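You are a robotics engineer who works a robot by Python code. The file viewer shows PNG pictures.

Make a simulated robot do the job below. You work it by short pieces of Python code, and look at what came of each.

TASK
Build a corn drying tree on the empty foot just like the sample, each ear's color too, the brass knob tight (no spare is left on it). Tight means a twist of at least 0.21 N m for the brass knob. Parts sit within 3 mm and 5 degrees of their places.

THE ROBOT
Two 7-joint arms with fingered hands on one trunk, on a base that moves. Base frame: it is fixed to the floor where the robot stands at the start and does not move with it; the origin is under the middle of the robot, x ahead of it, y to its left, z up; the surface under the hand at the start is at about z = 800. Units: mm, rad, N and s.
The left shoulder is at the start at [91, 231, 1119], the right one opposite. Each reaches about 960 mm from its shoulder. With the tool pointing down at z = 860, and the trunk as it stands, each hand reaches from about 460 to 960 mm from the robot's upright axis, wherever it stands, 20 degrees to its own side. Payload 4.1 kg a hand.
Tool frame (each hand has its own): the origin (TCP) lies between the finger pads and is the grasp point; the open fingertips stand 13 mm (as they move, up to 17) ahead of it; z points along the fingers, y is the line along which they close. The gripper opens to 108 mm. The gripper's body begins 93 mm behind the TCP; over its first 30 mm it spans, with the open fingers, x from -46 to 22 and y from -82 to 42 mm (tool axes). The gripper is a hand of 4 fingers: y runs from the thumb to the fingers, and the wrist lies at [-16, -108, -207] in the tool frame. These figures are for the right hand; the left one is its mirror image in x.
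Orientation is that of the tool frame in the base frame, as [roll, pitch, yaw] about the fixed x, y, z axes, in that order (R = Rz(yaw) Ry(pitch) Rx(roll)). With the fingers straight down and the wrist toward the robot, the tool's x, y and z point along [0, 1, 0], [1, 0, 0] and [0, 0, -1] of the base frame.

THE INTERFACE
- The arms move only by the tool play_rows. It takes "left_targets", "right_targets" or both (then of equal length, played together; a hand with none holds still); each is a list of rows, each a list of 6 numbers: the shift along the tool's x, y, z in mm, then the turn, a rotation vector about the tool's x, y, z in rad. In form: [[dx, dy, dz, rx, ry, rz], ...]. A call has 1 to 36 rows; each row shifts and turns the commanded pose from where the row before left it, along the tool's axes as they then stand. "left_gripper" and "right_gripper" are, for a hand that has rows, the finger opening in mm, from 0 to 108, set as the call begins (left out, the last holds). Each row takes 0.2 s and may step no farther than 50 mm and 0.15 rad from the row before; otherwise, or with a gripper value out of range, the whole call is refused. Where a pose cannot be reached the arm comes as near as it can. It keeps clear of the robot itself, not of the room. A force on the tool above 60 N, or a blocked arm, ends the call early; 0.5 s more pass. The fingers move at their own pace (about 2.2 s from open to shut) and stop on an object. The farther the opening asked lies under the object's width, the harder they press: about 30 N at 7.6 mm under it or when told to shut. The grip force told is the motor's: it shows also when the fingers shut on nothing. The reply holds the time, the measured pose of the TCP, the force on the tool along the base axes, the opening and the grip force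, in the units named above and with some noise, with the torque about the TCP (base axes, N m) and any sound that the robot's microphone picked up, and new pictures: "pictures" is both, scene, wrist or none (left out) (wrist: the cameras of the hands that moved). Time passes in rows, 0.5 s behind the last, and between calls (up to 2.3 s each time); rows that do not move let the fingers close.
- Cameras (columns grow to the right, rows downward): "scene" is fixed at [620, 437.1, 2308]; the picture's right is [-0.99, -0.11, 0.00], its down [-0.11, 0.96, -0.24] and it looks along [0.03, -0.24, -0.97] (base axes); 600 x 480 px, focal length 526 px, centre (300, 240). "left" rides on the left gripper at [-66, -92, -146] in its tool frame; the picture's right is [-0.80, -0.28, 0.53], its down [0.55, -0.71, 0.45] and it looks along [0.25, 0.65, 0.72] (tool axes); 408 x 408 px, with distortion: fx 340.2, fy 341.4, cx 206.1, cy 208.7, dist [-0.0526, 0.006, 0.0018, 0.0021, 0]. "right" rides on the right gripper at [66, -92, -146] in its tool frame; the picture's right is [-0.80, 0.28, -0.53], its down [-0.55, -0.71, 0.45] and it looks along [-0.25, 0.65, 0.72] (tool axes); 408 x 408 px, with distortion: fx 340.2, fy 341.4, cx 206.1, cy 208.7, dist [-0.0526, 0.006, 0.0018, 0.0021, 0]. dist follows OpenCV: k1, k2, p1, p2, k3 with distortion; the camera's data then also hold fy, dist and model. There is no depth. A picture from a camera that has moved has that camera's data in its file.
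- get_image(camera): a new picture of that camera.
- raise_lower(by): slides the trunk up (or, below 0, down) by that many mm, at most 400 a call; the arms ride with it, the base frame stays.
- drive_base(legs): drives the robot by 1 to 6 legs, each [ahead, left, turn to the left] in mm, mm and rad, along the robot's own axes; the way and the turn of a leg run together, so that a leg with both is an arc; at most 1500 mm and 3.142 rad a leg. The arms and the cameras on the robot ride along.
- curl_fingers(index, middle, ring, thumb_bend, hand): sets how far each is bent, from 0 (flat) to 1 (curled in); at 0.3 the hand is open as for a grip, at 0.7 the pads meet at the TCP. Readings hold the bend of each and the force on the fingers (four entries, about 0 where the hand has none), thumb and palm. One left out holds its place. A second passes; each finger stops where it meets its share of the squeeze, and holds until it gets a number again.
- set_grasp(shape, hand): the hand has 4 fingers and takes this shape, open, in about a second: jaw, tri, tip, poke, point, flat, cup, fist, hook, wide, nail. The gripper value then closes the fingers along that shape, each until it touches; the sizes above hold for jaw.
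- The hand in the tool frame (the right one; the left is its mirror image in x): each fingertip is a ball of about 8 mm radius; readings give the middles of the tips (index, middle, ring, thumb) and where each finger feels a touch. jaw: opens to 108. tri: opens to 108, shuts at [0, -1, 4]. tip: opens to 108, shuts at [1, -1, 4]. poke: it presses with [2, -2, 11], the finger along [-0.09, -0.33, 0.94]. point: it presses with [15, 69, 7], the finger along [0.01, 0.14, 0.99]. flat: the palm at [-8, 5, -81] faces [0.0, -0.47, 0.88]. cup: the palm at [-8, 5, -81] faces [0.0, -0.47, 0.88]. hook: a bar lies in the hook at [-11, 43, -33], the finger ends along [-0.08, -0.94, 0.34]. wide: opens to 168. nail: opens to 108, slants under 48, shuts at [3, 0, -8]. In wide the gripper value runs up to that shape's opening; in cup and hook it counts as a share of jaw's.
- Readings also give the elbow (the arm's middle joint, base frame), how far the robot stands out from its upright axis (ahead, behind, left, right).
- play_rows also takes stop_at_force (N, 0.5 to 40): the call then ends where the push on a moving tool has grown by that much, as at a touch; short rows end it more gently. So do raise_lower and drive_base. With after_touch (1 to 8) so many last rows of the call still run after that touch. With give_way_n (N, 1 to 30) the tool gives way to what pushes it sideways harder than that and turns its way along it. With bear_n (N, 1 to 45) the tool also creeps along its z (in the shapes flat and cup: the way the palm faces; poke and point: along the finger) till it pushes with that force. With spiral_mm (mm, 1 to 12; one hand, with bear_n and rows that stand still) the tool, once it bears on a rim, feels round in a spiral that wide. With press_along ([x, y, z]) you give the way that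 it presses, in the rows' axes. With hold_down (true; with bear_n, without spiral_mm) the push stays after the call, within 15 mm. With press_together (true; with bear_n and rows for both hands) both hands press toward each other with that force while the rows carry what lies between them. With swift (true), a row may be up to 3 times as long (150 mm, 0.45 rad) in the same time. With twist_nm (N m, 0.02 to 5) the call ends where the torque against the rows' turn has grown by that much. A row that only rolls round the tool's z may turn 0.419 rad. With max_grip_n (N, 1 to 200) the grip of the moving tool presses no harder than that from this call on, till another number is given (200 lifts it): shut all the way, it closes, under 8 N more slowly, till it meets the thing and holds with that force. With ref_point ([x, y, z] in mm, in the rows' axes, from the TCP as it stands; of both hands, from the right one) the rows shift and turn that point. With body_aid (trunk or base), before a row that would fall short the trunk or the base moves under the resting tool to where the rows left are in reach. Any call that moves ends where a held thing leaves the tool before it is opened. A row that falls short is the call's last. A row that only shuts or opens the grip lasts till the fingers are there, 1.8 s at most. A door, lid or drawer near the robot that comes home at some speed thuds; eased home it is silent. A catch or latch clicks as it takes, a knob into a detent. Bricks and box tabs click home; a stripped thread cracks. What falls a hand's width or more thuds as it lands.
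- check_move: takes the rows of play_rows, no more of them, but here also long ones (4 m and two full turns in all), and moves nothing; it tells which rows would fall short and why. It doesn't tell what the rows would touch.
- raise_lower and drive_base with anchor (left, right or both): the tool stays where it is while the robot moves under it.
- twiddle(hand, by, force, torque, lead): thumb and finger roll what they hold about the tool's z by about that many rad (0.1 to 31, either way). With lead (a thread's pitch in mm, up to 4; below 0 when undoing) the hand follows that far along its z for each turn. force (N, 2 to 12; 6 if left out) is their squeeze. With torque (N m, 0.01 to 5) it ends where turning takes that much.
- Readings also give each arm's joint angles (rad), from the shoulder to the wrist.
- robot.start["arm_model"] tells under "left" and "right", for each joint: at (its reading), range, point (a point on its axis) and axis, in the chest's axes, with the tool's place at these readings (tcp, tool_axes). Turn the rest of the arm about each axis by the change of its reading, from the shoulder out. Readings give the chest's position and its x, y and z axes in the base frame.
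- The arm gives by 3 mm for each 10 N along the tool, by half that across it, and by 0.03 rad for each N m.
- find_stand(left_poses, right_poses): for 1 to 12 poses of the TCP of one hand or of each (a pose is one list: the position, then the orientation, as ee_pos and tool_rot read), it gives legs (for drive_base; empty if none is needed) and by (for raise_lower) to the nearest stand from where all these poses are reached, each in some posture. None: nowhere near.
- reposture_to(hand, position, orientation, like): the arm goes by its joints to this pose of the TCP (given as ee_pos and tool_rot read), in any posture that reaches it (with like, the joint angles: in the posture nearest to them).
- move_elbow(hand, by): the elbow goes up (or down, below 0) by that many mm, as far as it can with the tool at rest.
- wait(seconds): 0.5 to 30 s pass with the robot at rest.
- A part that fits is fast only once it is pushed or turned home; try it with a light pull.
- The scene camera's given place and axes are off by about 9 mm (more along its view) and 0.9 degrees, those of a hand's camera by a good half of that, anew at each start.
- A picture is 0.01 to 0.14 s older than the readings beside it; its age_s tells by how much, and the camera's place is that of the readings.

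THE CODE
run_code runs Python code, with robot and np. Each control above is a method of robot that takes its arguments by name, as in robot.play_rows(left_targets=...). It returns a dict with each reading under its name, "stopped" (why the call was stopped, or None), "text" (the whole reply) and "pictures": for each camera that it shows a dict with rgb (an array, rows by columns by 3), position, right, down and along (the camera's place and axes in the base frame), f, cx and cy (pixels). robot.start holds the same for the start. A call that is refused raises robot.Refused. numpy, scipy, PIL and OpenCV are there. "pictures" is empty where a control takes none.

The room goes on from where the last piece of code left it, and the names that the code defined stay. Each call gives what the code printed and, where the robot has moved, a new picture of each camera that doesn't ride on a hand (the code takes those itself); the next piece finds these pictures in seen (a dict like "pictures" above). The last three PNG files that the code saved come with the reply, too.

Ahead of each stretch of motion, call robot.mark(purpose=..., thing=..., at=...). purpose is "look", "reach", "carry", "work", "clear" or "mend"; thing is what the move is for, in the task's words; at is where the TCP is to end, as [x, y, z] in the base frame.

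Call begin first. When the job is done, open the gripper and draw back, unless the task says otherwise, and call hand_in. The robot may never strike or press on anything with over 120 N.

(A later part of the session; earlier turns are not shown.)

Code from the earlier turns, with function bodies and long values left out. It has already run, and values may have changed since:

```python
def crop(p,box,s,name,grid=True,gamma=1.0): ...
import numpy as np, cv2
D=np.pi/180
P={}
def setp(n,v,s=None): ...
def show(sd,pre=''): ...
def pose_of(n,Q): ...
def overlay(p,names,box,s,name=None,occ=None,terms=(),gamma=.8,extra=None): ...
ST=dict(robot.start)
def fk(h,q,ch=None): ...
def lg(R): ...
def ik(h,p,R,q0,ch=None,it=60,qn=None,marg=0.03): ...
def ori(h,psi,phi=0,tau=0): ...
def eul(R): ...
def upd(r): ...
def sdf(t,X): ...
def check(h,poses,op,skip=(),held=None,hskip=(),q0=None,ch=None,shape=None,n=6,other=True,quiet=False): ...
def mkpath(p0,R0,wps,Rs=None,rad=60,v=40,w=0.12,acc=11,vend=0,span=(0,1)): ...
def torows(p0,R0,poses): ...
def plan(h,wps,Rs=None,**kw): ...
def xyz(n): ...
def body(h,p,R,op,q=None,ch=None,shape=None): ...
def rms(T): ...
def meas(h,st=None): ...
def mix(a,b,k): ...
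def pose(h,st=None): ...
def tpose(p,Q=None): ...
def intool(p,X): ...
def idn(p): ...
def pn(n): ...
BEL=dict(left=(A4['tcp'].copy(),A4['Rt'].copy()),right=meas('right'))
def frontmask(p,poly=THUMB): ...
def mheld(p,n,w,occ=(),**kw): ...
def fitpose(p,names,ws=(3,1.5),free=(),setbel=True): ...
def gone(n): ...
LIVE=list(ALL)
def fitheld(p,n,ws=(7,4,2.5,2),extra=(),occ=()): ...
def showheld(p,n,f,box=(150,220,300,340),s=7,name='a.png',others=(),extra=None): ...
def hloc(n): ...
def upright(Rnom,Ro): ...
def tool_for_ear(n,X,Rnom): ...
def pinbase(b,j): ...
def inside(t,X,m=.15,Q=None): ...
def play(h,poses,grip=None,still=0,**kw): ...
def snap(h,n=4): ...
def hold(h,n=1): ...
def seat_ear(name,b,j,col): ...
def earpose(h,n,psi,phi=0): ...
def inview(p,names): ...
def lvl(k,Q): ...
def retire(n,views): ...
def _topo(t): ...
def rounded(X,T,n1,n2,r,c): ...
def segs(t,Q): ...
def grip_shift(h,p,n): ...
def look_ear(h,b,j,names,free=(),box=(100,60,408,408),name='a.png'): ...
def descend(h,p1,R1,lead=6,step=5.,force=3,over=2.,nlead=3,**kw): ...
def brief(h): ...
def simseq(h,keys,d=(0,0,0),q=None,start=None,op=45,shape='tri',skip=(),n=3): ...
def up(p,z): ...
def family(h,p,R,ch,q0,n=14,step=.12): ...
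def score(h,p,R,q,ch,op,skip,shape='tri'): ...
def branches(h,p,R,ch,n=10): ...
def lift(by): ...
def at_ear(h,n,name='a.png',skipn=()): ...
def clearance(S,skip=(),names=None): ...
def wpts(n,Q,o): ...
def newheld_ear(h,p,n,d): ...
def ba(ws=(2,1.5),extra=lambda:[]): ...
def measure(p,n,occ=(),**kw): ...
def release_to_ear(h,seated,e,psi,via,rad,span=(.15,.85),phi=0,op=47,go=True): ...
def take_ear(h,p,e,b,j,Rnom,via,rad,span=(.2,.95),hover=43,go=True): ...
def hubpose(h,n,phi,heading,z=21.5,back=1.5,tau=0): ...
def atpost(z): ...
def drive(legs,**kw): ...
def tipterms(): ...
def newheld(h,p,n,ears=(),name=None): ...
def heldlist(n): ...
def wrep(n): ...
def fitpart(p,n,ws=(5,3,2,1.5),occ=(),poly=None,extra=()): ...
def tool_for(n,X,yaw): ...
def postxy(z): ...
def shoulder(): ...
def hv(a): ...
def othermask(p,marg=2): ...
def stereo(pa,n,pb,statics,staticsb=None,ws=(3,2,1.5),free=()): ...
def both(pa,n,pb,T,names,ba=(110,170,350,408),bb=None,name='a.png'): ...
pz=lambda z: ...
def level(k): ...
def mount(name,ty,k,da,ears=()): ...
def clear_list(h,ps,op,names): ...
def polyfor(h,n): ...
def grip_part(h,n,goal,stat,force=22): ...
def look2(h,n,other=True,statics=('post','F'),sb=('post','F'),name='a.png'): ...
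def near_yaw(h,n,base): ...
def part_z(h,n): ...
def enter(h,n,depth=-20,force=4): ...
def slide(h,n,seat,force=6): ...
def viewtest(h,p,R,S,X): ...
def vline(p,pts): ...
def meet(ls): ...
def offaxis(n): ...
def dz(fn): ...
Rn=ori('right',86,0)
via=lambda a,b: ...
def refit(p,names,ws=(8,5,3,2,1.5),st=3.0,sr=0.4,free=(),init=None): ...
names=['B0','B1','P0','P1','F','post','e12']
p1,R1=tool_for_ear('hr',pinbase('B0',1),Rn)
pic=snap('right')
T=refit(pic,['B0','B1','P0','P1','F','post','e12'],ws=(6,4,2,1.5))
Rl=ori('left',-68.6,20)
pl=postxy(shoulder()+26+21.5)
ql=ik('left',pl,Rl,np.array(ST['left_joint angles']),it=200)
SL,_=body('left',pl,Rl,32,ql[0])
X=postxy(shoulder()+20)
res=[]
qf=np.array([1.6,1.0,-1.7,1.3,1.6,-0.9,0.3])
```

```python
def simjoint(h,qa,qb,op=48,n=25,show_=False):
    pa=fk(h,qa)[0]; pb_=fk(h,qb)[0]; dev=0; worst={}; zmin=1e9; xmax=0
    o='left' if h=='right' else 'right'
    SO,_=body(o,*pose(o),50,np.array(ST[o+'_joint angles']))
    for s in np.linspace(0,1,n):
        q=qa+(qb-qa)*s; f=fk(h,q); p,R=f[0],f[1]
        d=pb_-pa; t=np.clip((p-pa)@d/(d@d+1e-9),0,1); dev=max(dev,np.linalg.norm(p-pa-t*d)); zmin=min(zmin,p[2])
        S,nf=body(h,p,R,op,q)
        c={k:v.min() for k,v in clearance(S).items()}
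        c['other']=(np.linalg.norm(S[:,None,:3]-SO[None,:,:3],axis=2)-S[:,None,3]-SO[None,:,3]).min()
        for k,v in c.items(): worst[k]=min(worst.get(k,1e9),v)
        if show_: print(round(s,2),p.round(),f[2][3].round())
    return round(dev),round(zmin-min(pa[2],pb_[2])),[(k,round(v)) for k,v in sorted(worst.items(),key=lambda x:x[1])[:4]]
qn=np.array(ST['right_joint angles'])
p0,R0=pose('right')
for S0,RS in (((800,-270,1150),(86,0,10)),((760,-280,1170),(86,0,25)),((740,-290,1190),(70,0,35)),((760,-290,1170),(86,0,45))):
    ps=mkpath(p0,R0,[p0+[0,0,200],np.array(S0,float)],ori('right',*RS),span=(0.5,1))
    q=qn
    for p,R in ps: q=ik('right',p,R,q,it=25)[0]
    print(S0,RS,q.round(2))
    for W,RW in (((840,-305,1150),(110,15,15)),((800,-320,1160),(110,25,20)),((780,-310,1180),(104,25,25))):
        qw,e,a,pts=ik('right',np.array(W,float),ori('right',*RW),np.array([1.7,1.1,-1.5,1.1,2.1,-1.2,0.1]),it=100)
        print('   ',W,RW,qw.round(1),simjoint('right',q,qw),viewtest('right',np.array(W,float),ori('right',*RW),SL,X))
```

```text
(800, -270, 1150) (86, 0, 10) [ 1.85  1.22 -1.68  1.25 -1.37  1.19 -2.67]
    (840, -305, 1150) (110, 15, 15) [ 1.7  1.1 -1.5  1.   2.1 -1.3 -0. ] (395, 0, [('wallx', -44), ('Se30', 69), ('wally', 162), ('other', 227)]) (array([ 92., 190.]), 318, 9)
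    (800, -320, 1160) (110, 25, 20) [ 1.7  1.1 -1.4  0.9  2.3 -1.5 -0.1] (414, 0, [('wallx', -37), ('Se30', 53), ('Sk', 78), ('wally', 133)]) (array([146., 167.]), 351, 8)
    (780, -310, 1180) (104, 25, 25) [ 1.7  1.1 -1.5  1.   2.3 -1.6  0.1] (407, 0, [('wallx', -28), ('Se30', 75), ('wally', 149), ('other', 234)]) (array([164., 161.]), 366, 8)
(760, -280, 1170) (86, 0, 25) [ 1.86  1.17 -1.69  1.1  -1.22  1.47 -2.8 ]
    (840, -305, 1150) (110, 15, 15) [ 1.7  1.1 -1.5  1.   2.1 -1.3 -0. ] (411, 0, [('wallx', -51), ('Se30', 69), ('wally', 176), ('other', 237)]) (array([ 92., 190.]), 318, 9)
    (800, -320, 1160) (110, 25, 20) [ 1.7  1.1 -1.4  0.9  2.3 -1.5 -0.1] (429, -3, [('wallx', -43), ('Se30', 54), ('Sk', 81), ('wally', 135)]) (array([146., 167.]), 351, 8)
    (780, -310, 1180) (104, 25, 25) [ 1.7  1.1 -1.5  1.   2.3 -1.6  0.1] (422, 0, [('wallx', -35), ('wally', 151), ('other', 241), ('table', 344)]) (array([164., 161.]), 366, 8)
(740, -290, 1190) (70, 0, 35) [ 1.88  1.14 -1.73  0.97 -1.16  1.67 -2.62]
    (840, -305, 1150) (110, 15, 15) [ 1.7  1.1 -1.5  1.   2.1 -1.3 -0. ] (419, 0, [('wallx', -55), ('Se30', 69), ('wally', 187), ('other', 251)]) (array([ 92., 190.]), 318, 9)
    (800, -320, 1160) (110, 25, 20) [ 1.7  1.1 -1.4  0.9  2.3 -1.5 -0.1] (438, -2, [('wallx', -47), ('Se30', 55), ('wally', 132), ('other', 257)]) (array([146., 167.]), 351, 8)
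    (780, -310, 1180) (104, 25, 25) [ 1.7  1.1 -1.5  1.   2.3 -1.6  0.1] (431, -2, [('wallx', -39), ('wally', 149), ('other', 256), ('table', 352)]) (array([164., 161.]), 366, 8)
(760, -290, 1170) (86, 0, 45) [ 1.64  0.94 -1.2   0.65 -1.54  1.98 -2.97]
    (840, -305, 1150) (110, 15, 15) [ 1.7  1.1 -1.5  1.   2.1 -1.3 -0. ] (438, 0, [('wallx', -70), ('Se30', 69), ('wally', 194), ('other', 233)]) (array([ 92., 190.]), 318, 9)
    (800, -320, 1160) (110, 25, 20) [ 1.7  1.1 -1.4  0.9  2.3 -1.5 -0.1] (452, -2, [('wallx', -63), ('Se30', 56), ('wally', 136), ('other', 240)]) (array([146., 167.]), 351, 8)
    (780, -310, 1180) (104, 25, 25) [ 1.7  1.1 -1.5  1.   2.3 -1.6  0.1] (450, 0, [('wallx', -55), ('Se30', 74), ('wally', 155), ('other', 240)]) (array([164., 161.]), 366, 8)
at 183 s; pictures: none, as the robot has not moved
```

```python
res=[]
def flip(q): return q*np.array([1,1,1,1,1,-1,1])+np.array([0,0,0,0,np.pi,0,np.pi])
top_=p0+[0,0,170]
q1=qn
for p,R in mkpath(p0,R0,[top_],R0): q1=ik('right',p,R,q1,it=25)[0]
for Q in ((800,-270,1170),(840,-270,1170),(800,-320,1190),(840,-300,1210)):
  for psi in (86,100,112):
    for tau in (-20,-32,-44):
      for phi in (0,15):
        RQ=ori('right',psi,phi,tau); q=q1; me=0
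        for p,R in mkpath(top_,R0,[np.array(Q,float)],RQ): q,e,a,pts=ik('right',p,R,q,it=25); me=max(me,e)
        if me>1 or q[6]<-2.85 or abs(q[5])>0.6: continue
        res.append((Q,psi,phi,tau,q.round(2).tolist(),pts[3].round().tolist(),simjoint('right',q,flip(q),n=13)))
for r_ in res: print(r_)
```

```text
((800, -270, 1170), 100, 15, -20, [1.63, 1.52, -1.54, 1.59, -1.33, 0.53, -2.76], [340.0, -511.0, 1324.0], (243, 0, [('Se30', 63), ('wallx', 69), ('wally', 82), ('other', 279)]))
((800, -270, 1170), 100, 0, -32, [1.79, 1.55, -1.65, 1.8, -2.08, 0.49, -2.2], [329.0, -508.0, 1347.0], (206, 0, [('wally', 85), ('wallx', 106), ('other', 212), ('table', 342)]))
((800, -270, 1170), 100, 15, -32, [1.68, 1.58, -1.62, 1.73, -1.81, 0.32, -2.27], [321.0, -517.0, 1331.0], (175, 0, [('wally', 76), ('wallx', 100), ('other', 258), ('table', 342)]))
((800, -270, 1170), 100, 0, -44, [1.62, 1.58, -1.49, 1.98, -2.68, 0.53, -1.67], [319.0, -520.0, 1326.0], (177, -5, [('wally', 73), ('wallx', 142), ('other', 177), ('table', 337)]))
((800, -270, 1170), 100, 15, -44, [1.5, 1.6, -1.38, 1.94, -2.65, 0.44, -1.49], [312.0, -527.0, 1312.0], (144, 0, [('wally', 66), ('wallx', 139), ('other', 206), ('table', 337)]))
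((800, -270, 1170), 112, 0, -44, [1.54, 1.61, -1.49, 1.78, -2.2, 0.11, -2.24], [310.0, -527.0, 1314.0], (126, 0, [('wally', 66), ('wallx', 119), ('other', 260), ('table', 337)]))
((840, -270, 1170), 100, 0, -32, [1.76, 1.46, -1.65, 1.65, -2.0, 0.44, -2.29], [359.0, -494.0, 1343.0], (202, 0, [('wallx', 66), ('wally', 99), ('other', 238), ('table', 342)]))
((840, -270, 1170), 100, 15, -32, [1.64, 1.49, -1.6, 1.59, -1.66, 0.3, -2.44], [353.0, -505.0, 1323.0], (179, 0, [('wallx', 61), ('wally', 88), ('other', 272), ('table', 342)]))
((840, -270, 1170), 100, 0, -44, [1.6, 1.5, -1.47, 1.83, -2.64, 0.48, -1.74], [349.0, -508.0, 1319.0], (170, 0, [('wally', 85), ('wallx', 101), ('other', 193), ('table', 337)]))
((840, -270, 1170), 100, 15, -44, [1.48, 1.51, -1.36, 1.79, -2.58, 0.39, -1.59], [343.0, -516.0, 1303.0], (141, 0, [('wally', 77), ('wallx', 97), ('other', 227), ('table', 337)]))
((840, -270, 1170), 112, 0, -44, [1.7, 1.51, -1.76, 1.61, -1.85, -0.03, -2.54], [345.0, -507.0, 1329.0], (112, 0, [('wallx', 73), ('wally', 86), ('other', 281), ('table', 337)]))
((800, -320, 1190), 86, 15, -32, [1.79, 1.61, -1.64, 1.79, -2.12, 0.57, -1.87], [305.0, -518.0, 1346.0], (200, 0, [('wally', 75), ('wallx', 118), ('other', 264), ('table', 362)]))
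((800, -320, 1190), 100, 0, -32, [1.76, 1.62, -1.66, 1.7, -1.77, 0.4, -2.56], [303.0, -521.0, 1340.0], (208, 0, [('wally', 72), ('wallx', 108), ('other', 294), ('table', 362)]))
((800, -320, 1190), 100, 15, -32, [1.57, 1.64, -1.55, 1.64, -1.35, 0.28, -2.79], [298.0, -530.0, 1319.0], (193, 0, [('wally', 63), ('wallx', 104), ('other', 338), ('table', 362)]))
((800, -320, 1190), 100, 0, -44, [1.64, 1.66, -1.52, 1.87, -2.49, 0.36, -1.88], [289.0, -530.0, 1328.0], (155, 0, [('wally', 63), ('wallx', 139), ('other', 255), ('table', 357)]))
((800, -320, 1190), 100, 15, -44, [1.53, 1.68, -1.43, 1.81, -2.38, 0.26, -1.76], [286.0, -534.0, 1318.0], (127, 0, [('wally', 59), ('wallx', 134), ('other', 293), ('table', 357)]))
((840, -300, 1210), 86, 15, -32, [1.82, 1.5, -1.64, 1.66, -2.06, 0.58, -1.92], [344.0, -498.0, 1354.0], (206, 0, [('wallx', 79), ('wally', 95), ('other', 265), ('table', 382)]))
((840, -300, 1210), 100, 0, -32, [1.76, 1.51, -1.63, 1.57, -1.71, 0.43, -2.62], [343.0, -502.0, 1345.0], (217, 0, [('wallx', 69), ('wally', 91), ('other', 294), ('table', 382)]))
((840, -300, 1210), 100, 15, -32, [1.6, 1.53, -1.51, 1.52, -1.36, 0.35, -2.77], [339.0, -513.0, 1319.0], (206, 0, [('wallx', 64), ('wally', 80), ('other', 326), ('table', 382)]))
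((840, -300, 1210), 100, 0, -44, [1.68, 1.55, -1.53, 1.73, -2.38, 0.36, -1.98], [329.0, -513.0, 1334.0], (164, 0, [('wally', 80), ('wallx', 97), ('other', 259), ('table', 377)]))
((840, -300, 1210), 100, 15, -44, [1.6, 1.57, -1.47, 1.68, -2.24, 0.26, -1.89], [325.0, -519.0, 1322.0], (137, 0, [('wally', 74), ('wallx', 92), ('other', 293), ('table', 377)]))
at 183 s; pictures: none, as the robot has not moved
```

```python
Q=np.array([795,-285,1180.]); RQ=ori('right',106,8,-42)
p0,R0=pose('right')
psQ=plan('right',[p0+[0,0,190],Q],RQ,rad=70,span=(0.38,1))
qa,w,me=check('right',psQ,44,skip=('e01',),n=8); clear_list('right',psQ,44,['e01','e03','post','Se30','Se12'])
print(qa.round(2),simjoint('right',qa,flip(qa)))
W=np.array([835,-315,1170.]); RW=ori('right',112,15,12)
psW=mkpath(Q,RQ,[W],RW); qw,w,me=check('right',psW,48,q0=flip(qa),n=6)
print(viewtest('right',W,RW,SL,X))
SW,_=body('right',W,RW,48,qw)
def vsother(h,ps,S2,op=48,q=None):
    q=np.array(ST[h+'_joint angles']) if q is None else q; o=[]
    for p,R in ps:
        q=ik(h,p,R,q,it=25)[0]; S,_=body(h,p,R,op,q); o.append(int((np.linalg.norm(S[:,None,:3]-S2[None,:,:3],axis=2)-S[:,None,3]-S2[None,:,3]).min()))
    return o,q
pl0=pose('left'); pg,Rg=earpose('left','f5',-97); pb0=pinbase('B0',0)
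for psi in (-60,-69,-78,-86,-94):
  for phi in (0,8):
    R1=ori('left',psi,phi); p1=pb0+[0,0,62]-R1@np.array([-1.5,0.9,0])
    q,e,a,pts=ik('left',p1,R1,np.array(ST['left_joint angles']),it=200)
    S,nf=body('left',p1,R1,42,q); c=clearance(S)
    print(psi,phi,round(e,1),q.round(1),[(k,round(v.min())) for k,v in sorted(c.items(),key=lambda x:x[1].min())[:4]])
```

```text
13 rows, ikerr 0.1, q_end [ 1.6  1.6 -1.5  1.8 -2.2  0.2 -2.1], elbow [ 299. -528. 1323.] | e03:15@0fing, post:29@0hand, P1:33@0fing, B1:35@0fing, Se30:39@0arm, B0:40@0fing, P0:46@0fing, Se12:50@0hand
    e01 [7, 10, 24, 56, 93, 124, 148, 169, 189, 209, 228, 243, 249]
    e03 [14, 26, 37, 65, 100, 135, 161, 179, 198, 217, 235, 249, 255]
    post [28, 29, 33, 42, 49, 60, 75, 92, 111, 132, 151, 166, 171]
    Se30 [70, 71, 74, 81, 92, 96, 97, 95, 91, 88, 89, 91, 92]
    Se12 [50, 57, 61, 74, 97, 111, 124, 136, 148, 162, 176, 188, 193]
[ 1.6   1.64 -1.53  1.8  -2.19  0.2  -2.07] (136, 0, [('wally', 65), ('wallx', 124), ('other', 265), ('table', 348)])
12 rows, ikerr 0.1, q_end [ 1.8  1.1 -1.6  1.   2.2 -1.3 -0.1], elbow [ 460. -402. 1352.] | wally:47@0arm, wallx:93@11hand, otherarm:316@0fing, table:348@0fing, sign:575@9fing
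(array([ 91., 194.]), 342, 8)
-60 0 0.0 [ 1.7 -0.2 -1.6  0.3 -1.9  1.3 -1.7] [('e02', 15), ('B0', 31), ('post', 34), ('P1', 40)]
-60 8 0.0 [ 1.7 -0.  -1.6  0.6 -2.   1.2 -1.5] [('e02', 10), ('B0', 31), ('B1', 41), ('P0', 46)]
-69 0 0.0 [ 1.7 -0.1 -1.6  0.5 -1.9  1.2 -1.7] [('e02', 17), ('B0', 31), ('post', 35), ('B1', 37)]
-69 8 0.0 [ 1.7  0.1 -1.6  0.7 -2.   1.1 -1.5] [('e02', 11), ('B0', 31), ('B1', 37), ('P0', 41)]
-78 0 0.0 [ 1.7  0.  -1.7  0.6 -1.9  1.1 -1.8] [('e02', 19), ('B0', 31), ('B1', 33), ('post', 35)]
-78 8 0.0 [ 1.7  0.1 -1.6  0.8 -1.9  1.  -1.7] [('e02', 14), ('B0', 31), ('B1', 32), ('P0', 37)]
-86 0 0.1 [ 1.7  0.1 -1.7  0.7 -1.9  1.  -1.9] [('e02', 22), ('B1', 29), ('P1', 30), ('B0', 31)]
-86 8 0.0 [ 1.6  0.2 -1.6  0.8 -1.9  0.9 -1.8] [('e02', 17), ('B1', 28), ('B0', 31), ('P1', 33)]
-94 0 0.0 [ 1.7  0.1 -1.7  0.8 -1.9  1.  -2. ] [('B1', 24), ('P1', 24), ('e02', 26), ('post', 29)]
-94 8 0.0 [ 1.6  0.2 -1.6  0.9 -1.9  0.9 -2. ] [('e02', 20), ('B1', 24), ('P1', 28), ('P0', 30)]
at 183 s; pictures: none, as the robot has not moved
```

```python
robot.mark(purpose='clear',thing='red ear',at=Q.tolist())
play('right',[],grip=44,still=1)
play('right',psQ,grip=48)
qa=np.array(ST['right_joint angles']); print(qa, flip(qa), simjoint('right',qa,flip(qa)))
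```

```text
t=184.7 stop=None right: pos=[ 878.2 -243.1  896. ] rpy=[177.9   0.2  86.1] F=[-0.7, -0.2, 1.0] T=[0.04, -0.02, 0.04] open=44.5 grip=0.1 elbow=[495.8, -395.0, 1246.6] chestz=1188.6
   err [-0.96  1.29 -1.45] [-0.06  0.18 -0.28] mean F [0.05, 0.12, 1.04]
t=188.4 stop=None right: pos=[ 794.8 -282.7 1180.1] rpy=[138.   -7.7 105.5] F=[0.1, 0.0, 0.0] T=[0.02, 0.02, 0.01] open=48.0 grip=0.1 elbow=[302.4, -526.0, 1322.3] chestz=1188.5
   err [-0.2  2.3  0.1] [-0.26 -0.05 -0.51] mean F None
[ 1.59  1.63 -1.49  1.82 -2.23  0.24 -2.03] [ 1.59  1.63 -1.49  1.82  0.91 -0.24  1.11] (142, 0, [('wally', 64), ('wallx', 125), ('other', 253), ('table', 352)])
at 188 s; pictures: scene
```

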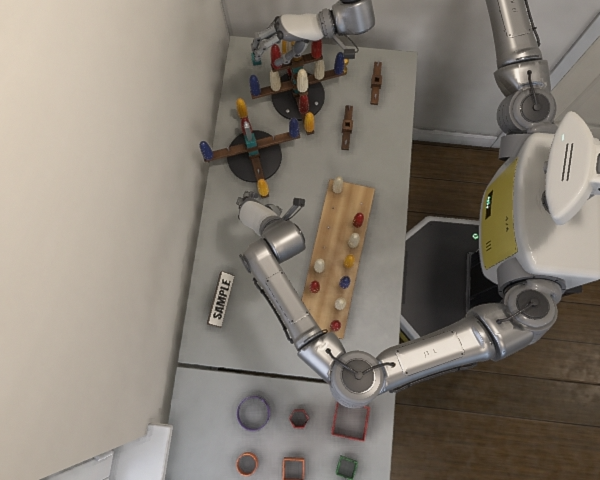

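```python
psW=plan('right',[W],RW); q=flip(qa)
for k,(p,R) in enumerate(psW[:7]):
    q=ik('right',p,R,q,it=40)[0]; print(k,p.round(),np.round(eul(R),2),q.round(2),simjoint('right',qa,q))
```

```text
0 [ 796. -285. 1180.] [ 2.43 -0.14  1.85] [ 1.04  1.6  -1.12  2.    0.21 -0.34  1.66] (128, 0, [('wally', 47), ('wallx', 165), ('other', 237), ('table', 348)])
1 [ 799. -288. 1179.] [ 2.47 -0.14  1.86] [ 1.16  1.61 -1.23  1.99  0.35 -0.32  1.56] (131, 0, [('wally', 50), ('wallx', 160), ('other', 238), ('table', 348)])
2 [ 803. -290. 1178.] [ 2.55 -0.15  1.87] [ 1.37  1.61 -1.43  1.98  0.62 -0.3   1.36] (141, 0, [('wally', 57), ('wallx', 153), ('other', 238), ('table', 349)])
3 [ 807. -294. 1177.] [ 2.66 -0.16  1.89] [ 1.65  1.59 -1.67  1.95  1.06 -0.31  1.02] (164, 0, [('wally', 64), ('wallx', 144), ('other', 235), ('table', 351)])
4 [ 811. -297. 1176.] [ 2.77 -0.17  1.9 ] [ 1.83  1.54 -1.79  1.87  1.53 -0.4   0.63] (197, 0, [('wally', 64), ('wallx', 120), ('other', 236), ('table', 352)])
5 [ 815. -300. 1175.] [ 2.88 -0.19  1.92] [ 1.86  1.48 -1.77  1.75  1.84 -0.55  0.37] (232, 0, [('wally', 64), ('wallx', 94), ('other', 242), ('table', 352)])
6 [ 819. -303. 1174.] [ 2.99 -0.2   1.93] [ 1.86  1.41 -1.72  1.61  2.02 -0.72  0.21] (264, 0, [('wally', 64), ('wallx', 72), ('other', 246), ('table', 352)])
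at 188 s; pictures: none, as the robot has not moved
```

```python
p,R=psW[2]
qb=ik('right',p,R,np.array([1.59,1.62,-1.55,1.95,0.95,-0.3,1.08]),it=60)[0]; print(qb.round(2),simjoint('right',qa,qb))
robot.mark(purpose='reach',thing='spacer',at=W.tolist())
r=upd(robot.reposture_to(hand='right',position=p.tolist(),orientation=list(map(float,eul(R))),like=qb.tolist()))
BEL['right']=meas('right'); brief('right'); print(ST['right_joint angles'],r['stopped'])
```

```text
[ 1.38  1.62 -1.44  1.98  0.61 -0.3   1.37] (140, 0, [('wally', 57), ('wallx', 154), ('other', 238), ('table', 349)])
t=192.0 stop=None right: pos=[ 802.9 -289.1 1177.6] rpy=[146.   -8.9 107.4] F=[0.6, 0.3, -0.6] T=[-0.01, -0.01, -0.02] open=48.0 grip=0.0 elbow=[307.1, -533.1, 1289.0] chestz=1186.4
[1.342, 1.606, -1.377, 1.983, 0.668, -0.318, 1.309] None
at 192 s; pictures: scene
```

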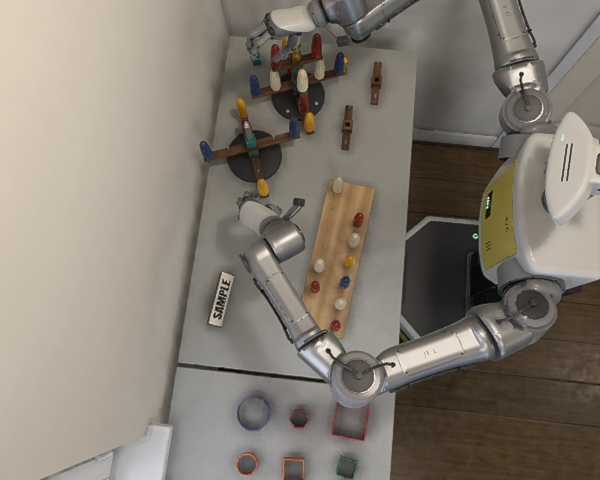

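```python
def play2(psL,psR,gl=None,gr=None,**kw):
    rows={'left':torows(*pose('left'),psL),'right':torows(*pose('right'),psR)}
    n=max(len(v) for v in rows.values())
    for h in rows: rows[h]=list(rows[h])+[[0.0]*6]*(n-len(rows[h]))
    for k in range(0,n,36):
        a={h+'_targets':rows[h][k:k+36] for h in rows}
        if k==0:
            if gl is not None: a['left_gripper']=gl
            if gr is not None: a['right_gripper']=gr
        r=upd(robot.play_rows(**a,**kw))
        if r['stopped']: break
    for h,ps in (('left',psL),('right',psR)):
        m=meas(h); tg=ps[-1]; e=m[0]-tg[0]
        BEL[h]=m if (r['stopped'] or np.linalg.norm(e)>5) else mix(tg,m,0.3)
        brief(h); print('   err',e,lg(m[1]@tg[1].T)/D,ST[h+'_joint angles'])
    return r
psW=plan('right',[W],RW,w=0.09)
_,w1,me1=check('right',psW,48)
pg,Rg=earpose('left','f5',-97)
psL=plan('left',[up(pg,1010),pg],Rg,rad=80,span=(0,0.7))
_,w2,me2=check('left',psL,47,skip=('f5',)); clear_list('left',psL,47,['f5'])
if w1[0][1][0]>20 and w2[0][1][0]>15 and max(me1,me2)<1:
    robot.mark(purpose='reach',thing='red ear',at=pg.round().tolist())
    play2(psL,psW,gl=47)
    pic=at_ear('left','f5')
```

```text
13 rows, ikerr 0.1, q_end [ 1.8  1.1 -1.6  1.   2.2 -1.3 -0.1], elbow [ 461. -405. 1347.] | wally:58@0arm, wallx:93@12hand, otherarm:315@0fing, table:349@0fing, sign:575@9fing
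12 rows, ikerr 0.1, q_end [ 1.5  1.1 -1.7  2.1 -2.3  1.  -1.6], elbow [ 469.  531. 1260.] | n5:27@11fing, n4:31@11fing, f4:40@11fing, RK:54@11fing, table:68@11fing, n6:76@11fing
    f5 [211, 198, 175, 145, 119, 99, 79, 53, 24, 13, 10, 10]
t=195.6 stop=None left: pos=[628.2 216.  880.2] rpy=[180.   0.  83.] F=[0.1, 0.2, 0.3] T=[-0.02, 0.0, 0.04] open=46.6 grip=0.1 elbow=[467.0, 529.7, 1254.0] chestz=1187.5
   err [ 2.09 -0.4  -0.22] [-0.   -0.03 -0.04] [1.491, 1.089, -1.662, 2.136, -2.344, 1.052, -1.604]
t=195.6 stop=None right: pos=[ 834.9 -315.7 1169.9] rpy=[-167.8  -14.8  111.6] F=[-0.5, -0.2, -1.2] T=[0.01, -0.01, 0.0] open=48.0 grip=0.1 elbow=[456.2, -409.3, 1345.9] chestz=1187.5
   err [-0.1 -0.7 -0.1] [-0.27  0.08 -0.34] [1.773, 1.115, -1.532, 1.033, 2.175, -1.309, -0.056]
i64: tx=1.17(0.06) ty=-0.33(0.03) tz=0.42(0.10) rx=-0.07(0.05) ry=-0.13(0.04) rz=-0.13(0.04)
rms 0.45 ear in tool [-0.56 -1.61 66.15] [-0.62 -1.41  4.15]
at 196 s; pictures: scene, a.png
```

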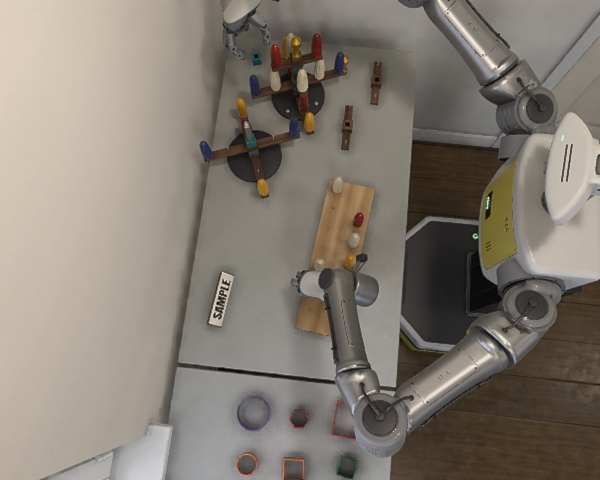

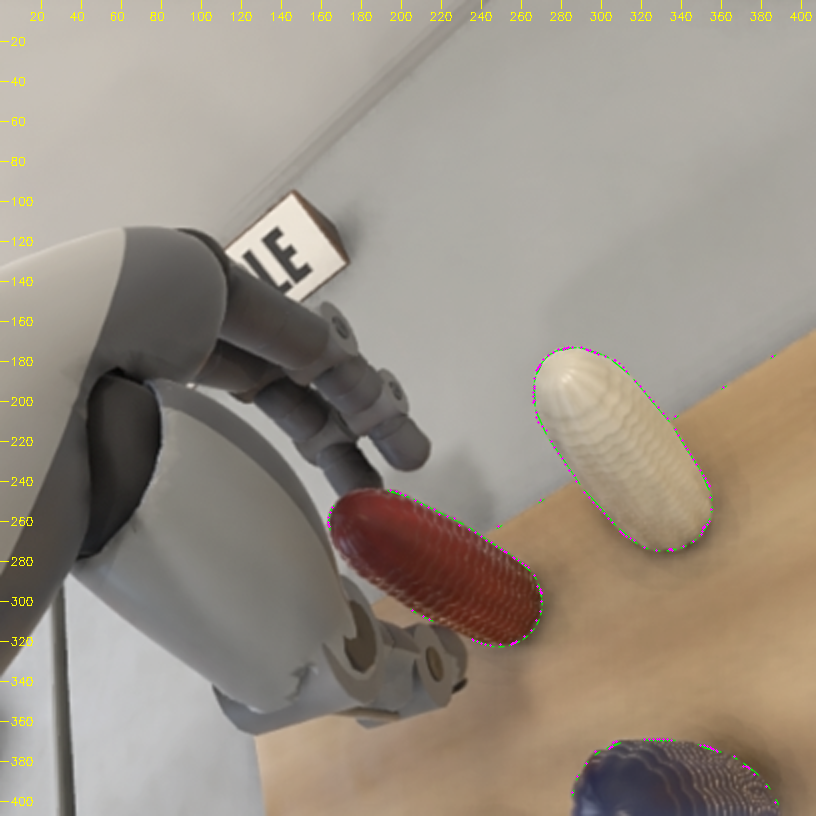

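```python
Rn=ori('left',-78,0)
via=lambda a,b:[up(a,1025),up(b,1040)]
n=take_ear('left',pic,'f5','B0',0,Rn,via,[70,50],span=(0.2,0.8))
def look_ear2(h,b,j,names,box=(100,60,408,408)):
    n='h'+h[0]; p=snap(h,5); p['occ']=LIVE+[n]
    T=refit(p,names); f,sd=fitheld(p,n); t,Ro=hloc(n)
    print('in hand',t,'tilt',np.cross([0,0,-1.],Ro[:,2])/D,'rms %.2f'%rms([f]),len(f.q),'| ear bottom - pin base',xyz(n)-pinbase(b,j),'tilt',pose_of(n,P)[1][:2,2]/D,'bel-meas',pose(h)[0]-meas(h)[0])
    if h=='right': box=(408-box[2],box[1],408-box[0],box[3])
    overlay(p,list(names)+[n],box,3,'a.png',terms=T+[f]); return p
if n: pic=look_ear2('left','B0',0,['B0','B1','P0','P1','F','post','e12'])
```

```text
18 rows, ikerr 0.0, q_end [ 1.7  0.1 -1.6  0.7 -1.9  1.2 -1.8], elbow [ 540.  153. 1229.] | held/B0:11@17, held/f4:31@0, held/table:32@0, held/e02:33@17, P1:36@17fing, post:36@17hand
t=197.5 stop=None left: pos=[626.4 217.4 880.7] rpy=[180.   0.  83.] F=[0.7, -0.2, 0.2] T=[0.02, -0.01, 0.02] open=19.3 grip=12.1 elbow=[464.9, 532.1, 1256.4] chestz=1187.5
   err [0.3  0.99 0.14] [0.07 0.14 0.19] mean F [-0.07, 0.14, 0.22]
t=202.5 stop=None left: pos=[ 826.7 -111.7  936. ] rpy=[178.7  -0.4 102. ] F=[-0.2, 0.2, -0.2] T=[0.01, -0.01, 0.01] open=16.0 grip=8.1 elbow=[543.4, 156.6, 1230.7] chestz=1189.6
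   err [-0.02  1.99 -3.24] [ 0.23  0.14 -0.01] mean F None
   tips [[-9.5, 15.9, 4.5], [10.7, 11.9, 3.7], [27.2, -3.4, -70.7], [1.0, -19.1, 2.8]] ff [6.9, 3.6, 0.1, 0.1, 10.1, 0.0] {'left_touch': [[-9.2, 10.8, 5.0], [6.3, 7.8, 6.3], None, [-0.3, -13.1, 2.7]]}
i65: tx=-0.34(0.07) ty=0.23(0.03) tz=-0.72(0.08) rx=0.10(0.02) ry=0.13(0.03) rz=0.21(0.02)
rms 0.57 324
in hand [-4.13 -1.53 66.39] tilt [ 0.98 -0.13  0.  ] rms 0.62 87 | ear bottom - pin base [-1.36 -1.12 40.65] tilt [-0.17 -0.3 ] bel-meas [-0.55 -1.41  1.19]
at 203 s; pictures: scene, a.png
```

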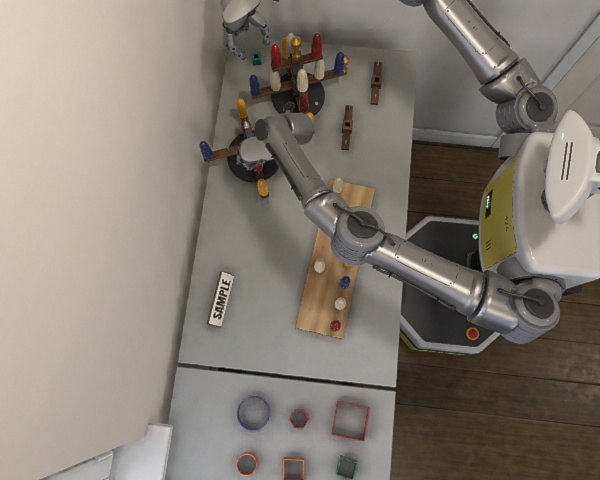

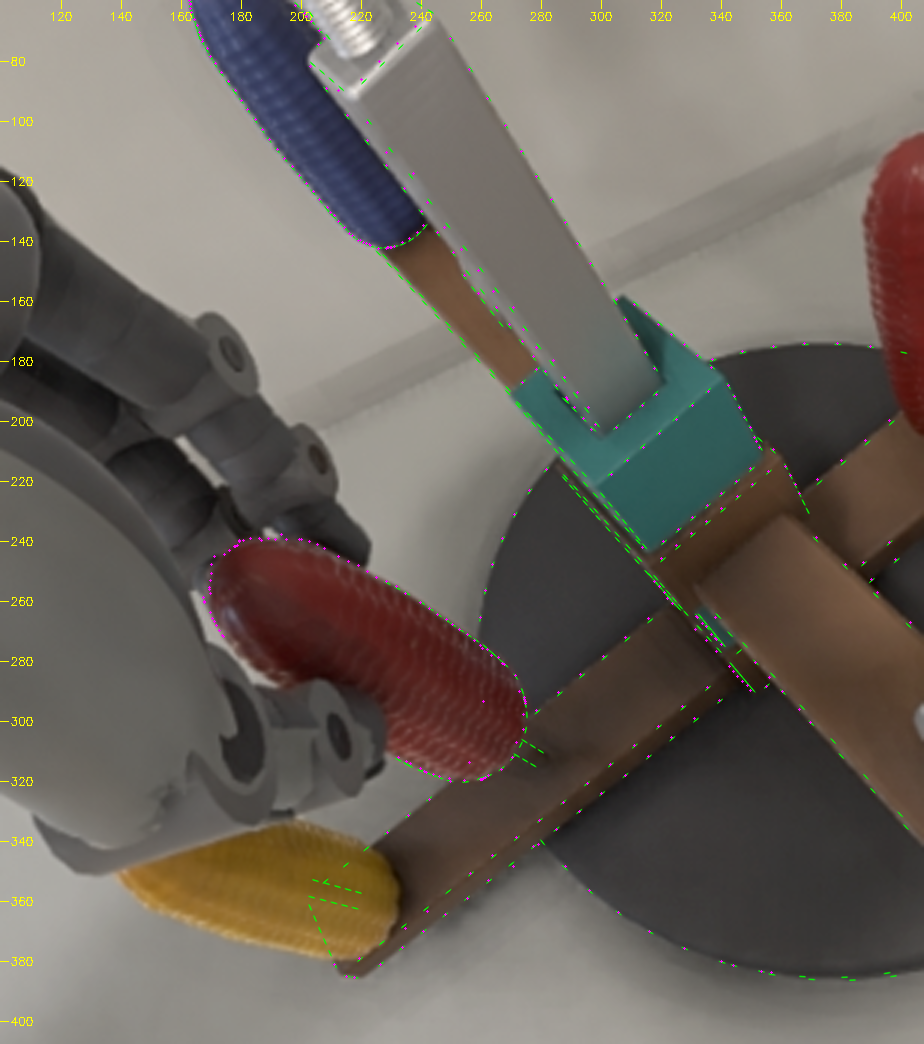

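```python
p1,R1=tool_for_ear('hl',pinbase('B0',0),Rn)
r=descend('left',p1,R1,lead=6)
pic=look_ear2('left','B0',0,['B0','B1','P0','P1','F','post','e12'])
```

```text
t=205.6 stop=stopped in row 11 (left hand): the force on the tool changed left: pos=[ 828.5 -110.5  896.4] rpy=[178.9   0.  101.9] F=[-0.5, 0.3, 1.8] T=[-0.01, 0.02, 0.0] open=17.8 grip=8.7 elbow=[539.8, 152.0, 1206.4] chestz=1189.6
   err [0.79 1.14 1.88] [-0.11 -0.11 -0.13] mean F None
   above seat by 1.1
i66: tx=0.37(0.07) ty=-0.27(0.03) tz=-1.03(0.09) rx=-0.04(0.02) ry=-0.05(0.03) rz=0.21(0.02)
rms 0.55 250
in hand [-4.03 -1.6  66.39] tilt [ 1.1  -0.14  0.  ] rms 0.51 87 | ear bottom - pin base [ 0.38 -0.46 -0.07] tilt [0.05 0.13] bel-meas [-0.42 -1.58  0.06]
at 206 s; pictures: scene, a.png
```

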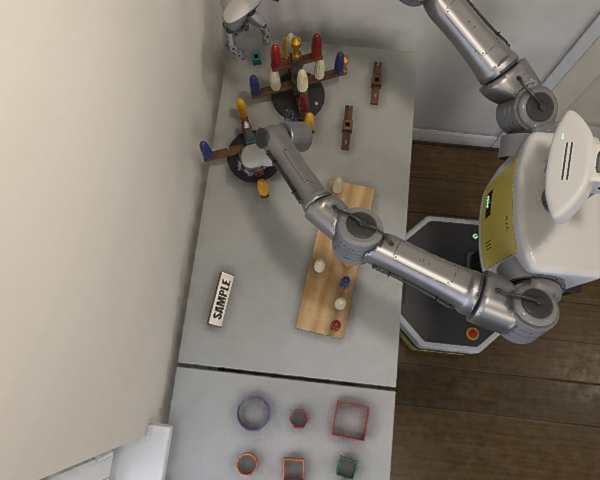

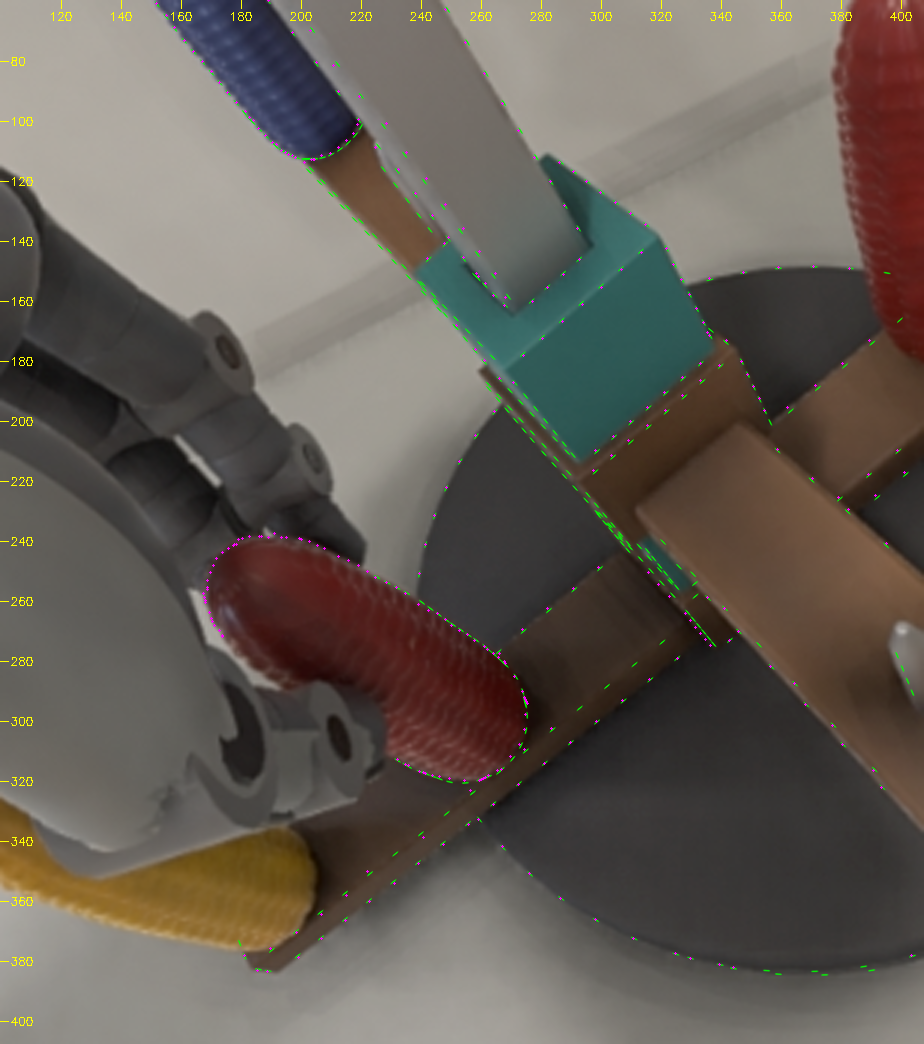

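```python
seat_ear('e00','B0',0,'red')
print(wrep('sh2'))
ql=np.array(ST['left_joint angles'])
for phi in (14,20,26):
    pg,Rg=hubpose('left','sh2',phi,-90.4)
    q,e,a,pts=ik('left',pg,Rg,ql,it=200); out=[]
    for op in (54,32):
        S,nf=body('left',pg,Rg,op,q); c=clearance(S); out.append([(k,round(v.min()),int(v.argmin())) for k,v in sorted(c.items(),key=lambda x:x[1].min())[:4]])
    S,nf=body('left',pg,Rg,32,q); t,R=pose_of('sh2',P); d=sdf('short',(S[:,:3]-t)@R)-S[:,3]
    loc=(S[:,:3]-pg)@Rg; ring=(loc[:,0]>20)
    print(phi,'pick',round(e,1),q.round(1),out,'ring',d[ring].min().round(1))
    R1=ori('left',-68.6,phi); p1=postxy(level(2))+[0,0,21.5]-1.5*hv(-68.6)
    q,e,a,pts=ik('left',p1,R1,ql,it=200)
    S,nf=body('left',p1,R1,50,q); c=clearance(S); print('    seat',round(e,1),q.round(1),[(k,round(v.min()),((S[v.argmin(),:3]-p1)@R1).round().tolist()) for k,v in sorted(c.items(),key=lambda x:x[1].min())[:4]])
```

```text
[ 575.3  -300.7   800.54] yaw 89.58 tilt [0. 0.]
14 pick 0.1 [ 1.7 -0.2 -1.6  1.1 -2.2  1.1 -1.2] [[('table', 7, 25), ('sh2', 11, 25), ('Se02', 37, 19), ('Sb0', 42, 20)], [('sh2', 0, 25), ('table', 7, 25), ('Se02', 43, 19), ('Sb0', 47, 19)]] ring 12.7
    seat 0.0 [ 1.7 -0.1 -1.5  0.4 -1.9  1.1 -1.7] [('post', -2, [-6.0, 3.0, -92.0]), ('P1', 16, [10.0, 33.0, 4.0]), ('B1', 38, [10.0, 39.0, -1.0]), ('e00', 54, [28.0, 9.0, -32.0])]
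20 pick 0.0 [ 1.7 -0.2 -1.6  1.2 -2.3  1.1 -1. ] [[('table', 6, 25), ('sh2', 8, 36), ('Se02', 36, 19), ('Sb0', 41, 19)], [('sh2', 0, 25), ('table', 6, 25), ('Se02', 42, 19), ('Sb0', 45, 19)]] ring 8.4
    seat 0.0 [ 1.7  0.  -1.5  0.6 -2.   1.  -1.5] [('post', 5, [-6.0, 3.0, -92.0]), ('P1', 16, [10.0, 33.0, 4.0]), ('B1', 37, [10.0, 39.0, -1.0]), ('e00', 50, [28.0, 9.0, -32.0])]
26 pick 0.0 [ 1.6 -0.1 -1.6  1.3 -2.4  1.  -0.9] [[('sh2', 4, 37), ('table', 6, 25), ('Se02', 36, 19), ('Sb0', 39, 19)], [('sh2', 0, 25), ('table', 6, 25), ('Se02', 42, 19), ('Sb0', 44, 19)]] ring 4.0
    seat 0.0 [ 1.7  0.1 -1.5  0.7 -2.   1.  -1.4] [('post', 13, [-6.0, 13.0, -86.0]), ('P1', 15, [10.0, 33.0, 4.0]), ('B1', 36, [10.0, 39.0, -1.0]), ('e00', 45, [28.0, 9.0, -32.0])]
at 206 s; pictures: none, as the robot has not moved
```

```python
pg,Rg=hubpose('left','sh2',22,-90.4,z=22)
p0,R0=pose('left')
wps=[up(p0,1010),np.array([690,-130,1025.]),up(pg,960),pg+[0,0,30]]
ps=plan('left',wps,Rg,rad=[50,70,70],span=(0.25,0.85))
q,w,me=check('left',ps,54,skip=('e00',),n=8); clear_list('left',ps,48,['e00','e13','post','sh2','Se02'])
if w[0][1][0]>9 and me<1:
    robot.mark(purpose='clear',thing='red ear',at=wps[0].round().tolist())
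    play('left',[],grip=45,still=1)
    robot.mark(purpose='reach',thing='short bar',at=pg.round().tolist())
    play('left',ps,grip=54)
    pic=snap('left',5); names=[x for x in inview(pic,LIVE) if x not in('knob','Sk')]; print(names)
    T=refit(pic,names); overlay(pic,names,(0,0,408,408),2,'a.png',terms=T); print(pose('left')[0]-meas('left')[0],pose('left')[0]-pg)
```

```text
17 rows, ikerr 0.1, q_end [ 1.7 -0.1 -1.6  1.2 -2.3  1.1 -1. ], elbow [ 511.   90. 1191.] | sh2:17@16fing, e02:23@0fing, B1:36@0fing, table:37@16fing, post:37@0hand, Se02:37@16fing, P1:39@1fing, e13:40@9fing
    e00 [11, 13, 25, 54, 74, 87, 108, 128, 146, 166, 192, 216, 232, 236, 232, 230, 230]
    e13 [57, 73, 97, 102, 98, 92, 86, 65, 49, 41, 50, 67, 83, 90, 90, 91, 91]
    post [36, 36, 38, 46, 46, 57, 77, 101, 122, 144, 169, 197, 218, 227, 227, 227, 227]
    sh2 [242, 249, 262, 276, 270, 247, 224, 199, 172, 147, 129, 116, 95, 61, 34, 19, 14]
    Se02 [137, 151, 170, 181, 177, 166, 156, 140, 111, 83, 66, 59, 50, 44, 40, 38, 38]
t=207.0 stop=None left: pos=[ 828.6 -111.2  894.6] rpy=[178.9   0.  101.9] F=[-0.7, 0.1, 0.6] T=[-0.01, 0.01, 0.0] open=44.4 grip=0.0 elbow=[537.6, 151.7, 1203.0] chestz=1189.6
   err [ 0.52  0.88 -1.86] [-0.02 -0.04 -0.32] mean F [0.04, 0.31, 0.78]
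t=210.7 stop=None left: pos=[ 573.9 -296.2  853.4] rpy=[-179.9   21.8   89.6] F=[0.2, 0.3, -0.1] T=[-0.04, 0.0, 0.0] open=52.3 grip=0.1 elbow=[514.1, 103.9, 1160.3] chestz=1189.6
   err [-1.41  3.    0.86] [ 0.23  0.08 -0.02] mean F None
['sh2', 'spA', 'F', 'post', 'SF', 'Sb0', 'Ss0', 'Se00', 'Se01', 'Se02', 'Se03', 'Sb1', 'Ss1', 'Se10', 'Se11', 'Se12', 'Se13', 'Sb2', 'Se20', 'B0', 'e02', 'e03', 'P0', 'B1', 'e12', 'e13', 'P1', 'e01', 'e00']
i67: tx=-1.70(0.04) ty=1.36(0.04) tz=0.53(0.08) rx=0.06(0.02) ry=0.15(0.02) rz=-0.04(0.01)
rms 0.51 952
[-1.29 -0.72 -0.16] [-2.7   2.28 30.7 ]
at 211 s; pictures: scene, a.png
```

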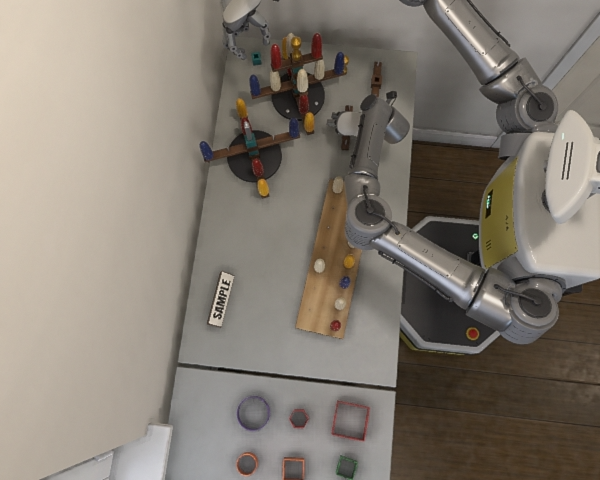

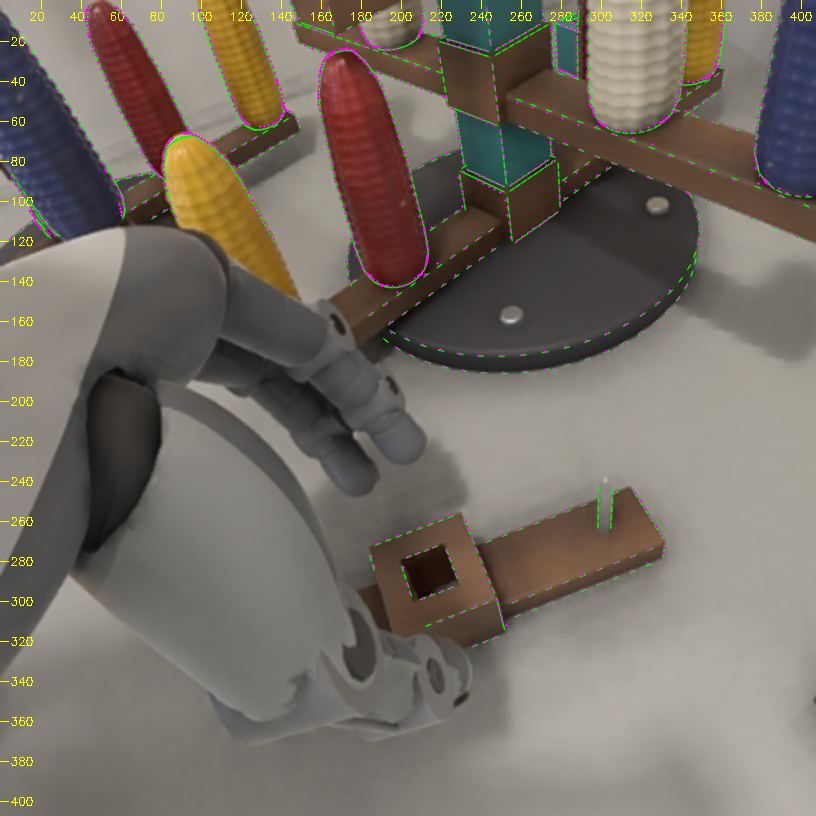

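```python
T,sd=fitpose(pic,names,(2,1.5),free=['sh2.x','sh2.y','sh2.yaw']); print(wrep('sh2'))
pg,Rg=hubpose('left','sh2',22,P['sh2.yaw']-180,z=22)
p0,R0=pose('left')
ps=[(np.r_[pg[:2]+(p0-pg)[:2]*0.4,p0[2]-8],Rg),(up(pg,pg[2]+10),Rg),(up(pg,pg[2]+3),Rg),(pg,Rg)]
play('left',ps)
pic=snap('left',4); names=[x for x in inview(pic,LIVE) if x not in('knob','Sk')]; T=refit(pic,names,ws=(4,2,1.5),st=1.5); print(pose('left')[0]-pg)
d=pose('left')[0]-pg
pic,hl,f=grip_part('left','sh2',pg,[x for x in names if x!='sh2'],force=22)
overlay(pic,[hl],(110,170,408,408),3,'a.png',terms=[f])
```

```text
[ 575.27 -301.14  800.54] yaw 89.79 tilt [0. 0.]
t=212.2 stop=None left: pos=[ 575.4 -299.7  821.4] rpy=[-179.9   21.9   89.6] F=[-0.4, 0.0, 0.7] T=[0.01, 0.03, 0.01] open=52.3 grip=0.1 elbow=[509.8, 107.4, 1127.2] chestz=1188.0
   err [ 0.12 -0.06 -1.14] [ 0.11  0.08 -0.21] mean F None
i68: tx=-0.66(0.05) ty=-0.38(0.04) tz=0.17(0.07) rx=0.04(0.02) ry=0.19(0.02) rz=-0.13(0.01)
rms 0.53 686
[-0.49 -0.86  0.13]
t=215.5 stop=None left: pos=[ 575.9 -299.7  822.5] rpy=[180.   21.8  89.6] F=[0.4, 0.0, -0.2] T=[-0.03, -0.02, 0.01] open=24.0 grip=21.6 elbow=[510.8, 108.9, 1125.2] chestz=1188.2
   err [ 0.62 -0.06 -0.04] [ 0.18 -0.18 -0.08] mean F [-0.07, -0.14, 0.09]
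   tips [[-8.5, 19.9, 3.7], [10.8, 19.3, 3.6], [27.5, -5.4, -70.9], [1.4, -22.9, 3.1]] ff [10.5, 10.0, 0.0, 0.0, 20.6, 0.1] {'left_touch': [[-9.0, 14.2, 4.2], [10.1, 15.1, 4.1], None, [0.8, -17.4, 3.3]]}
was [ 575.27 -301.14  800.54] yaw 89.79 tilt [0. 0.] 
now [ 574.56 -301.12  800.69] yaw 90.08 tilt [ 0.11 -0.15] rms 0.34 80
at 216 s; pictures: scene, a.png
```

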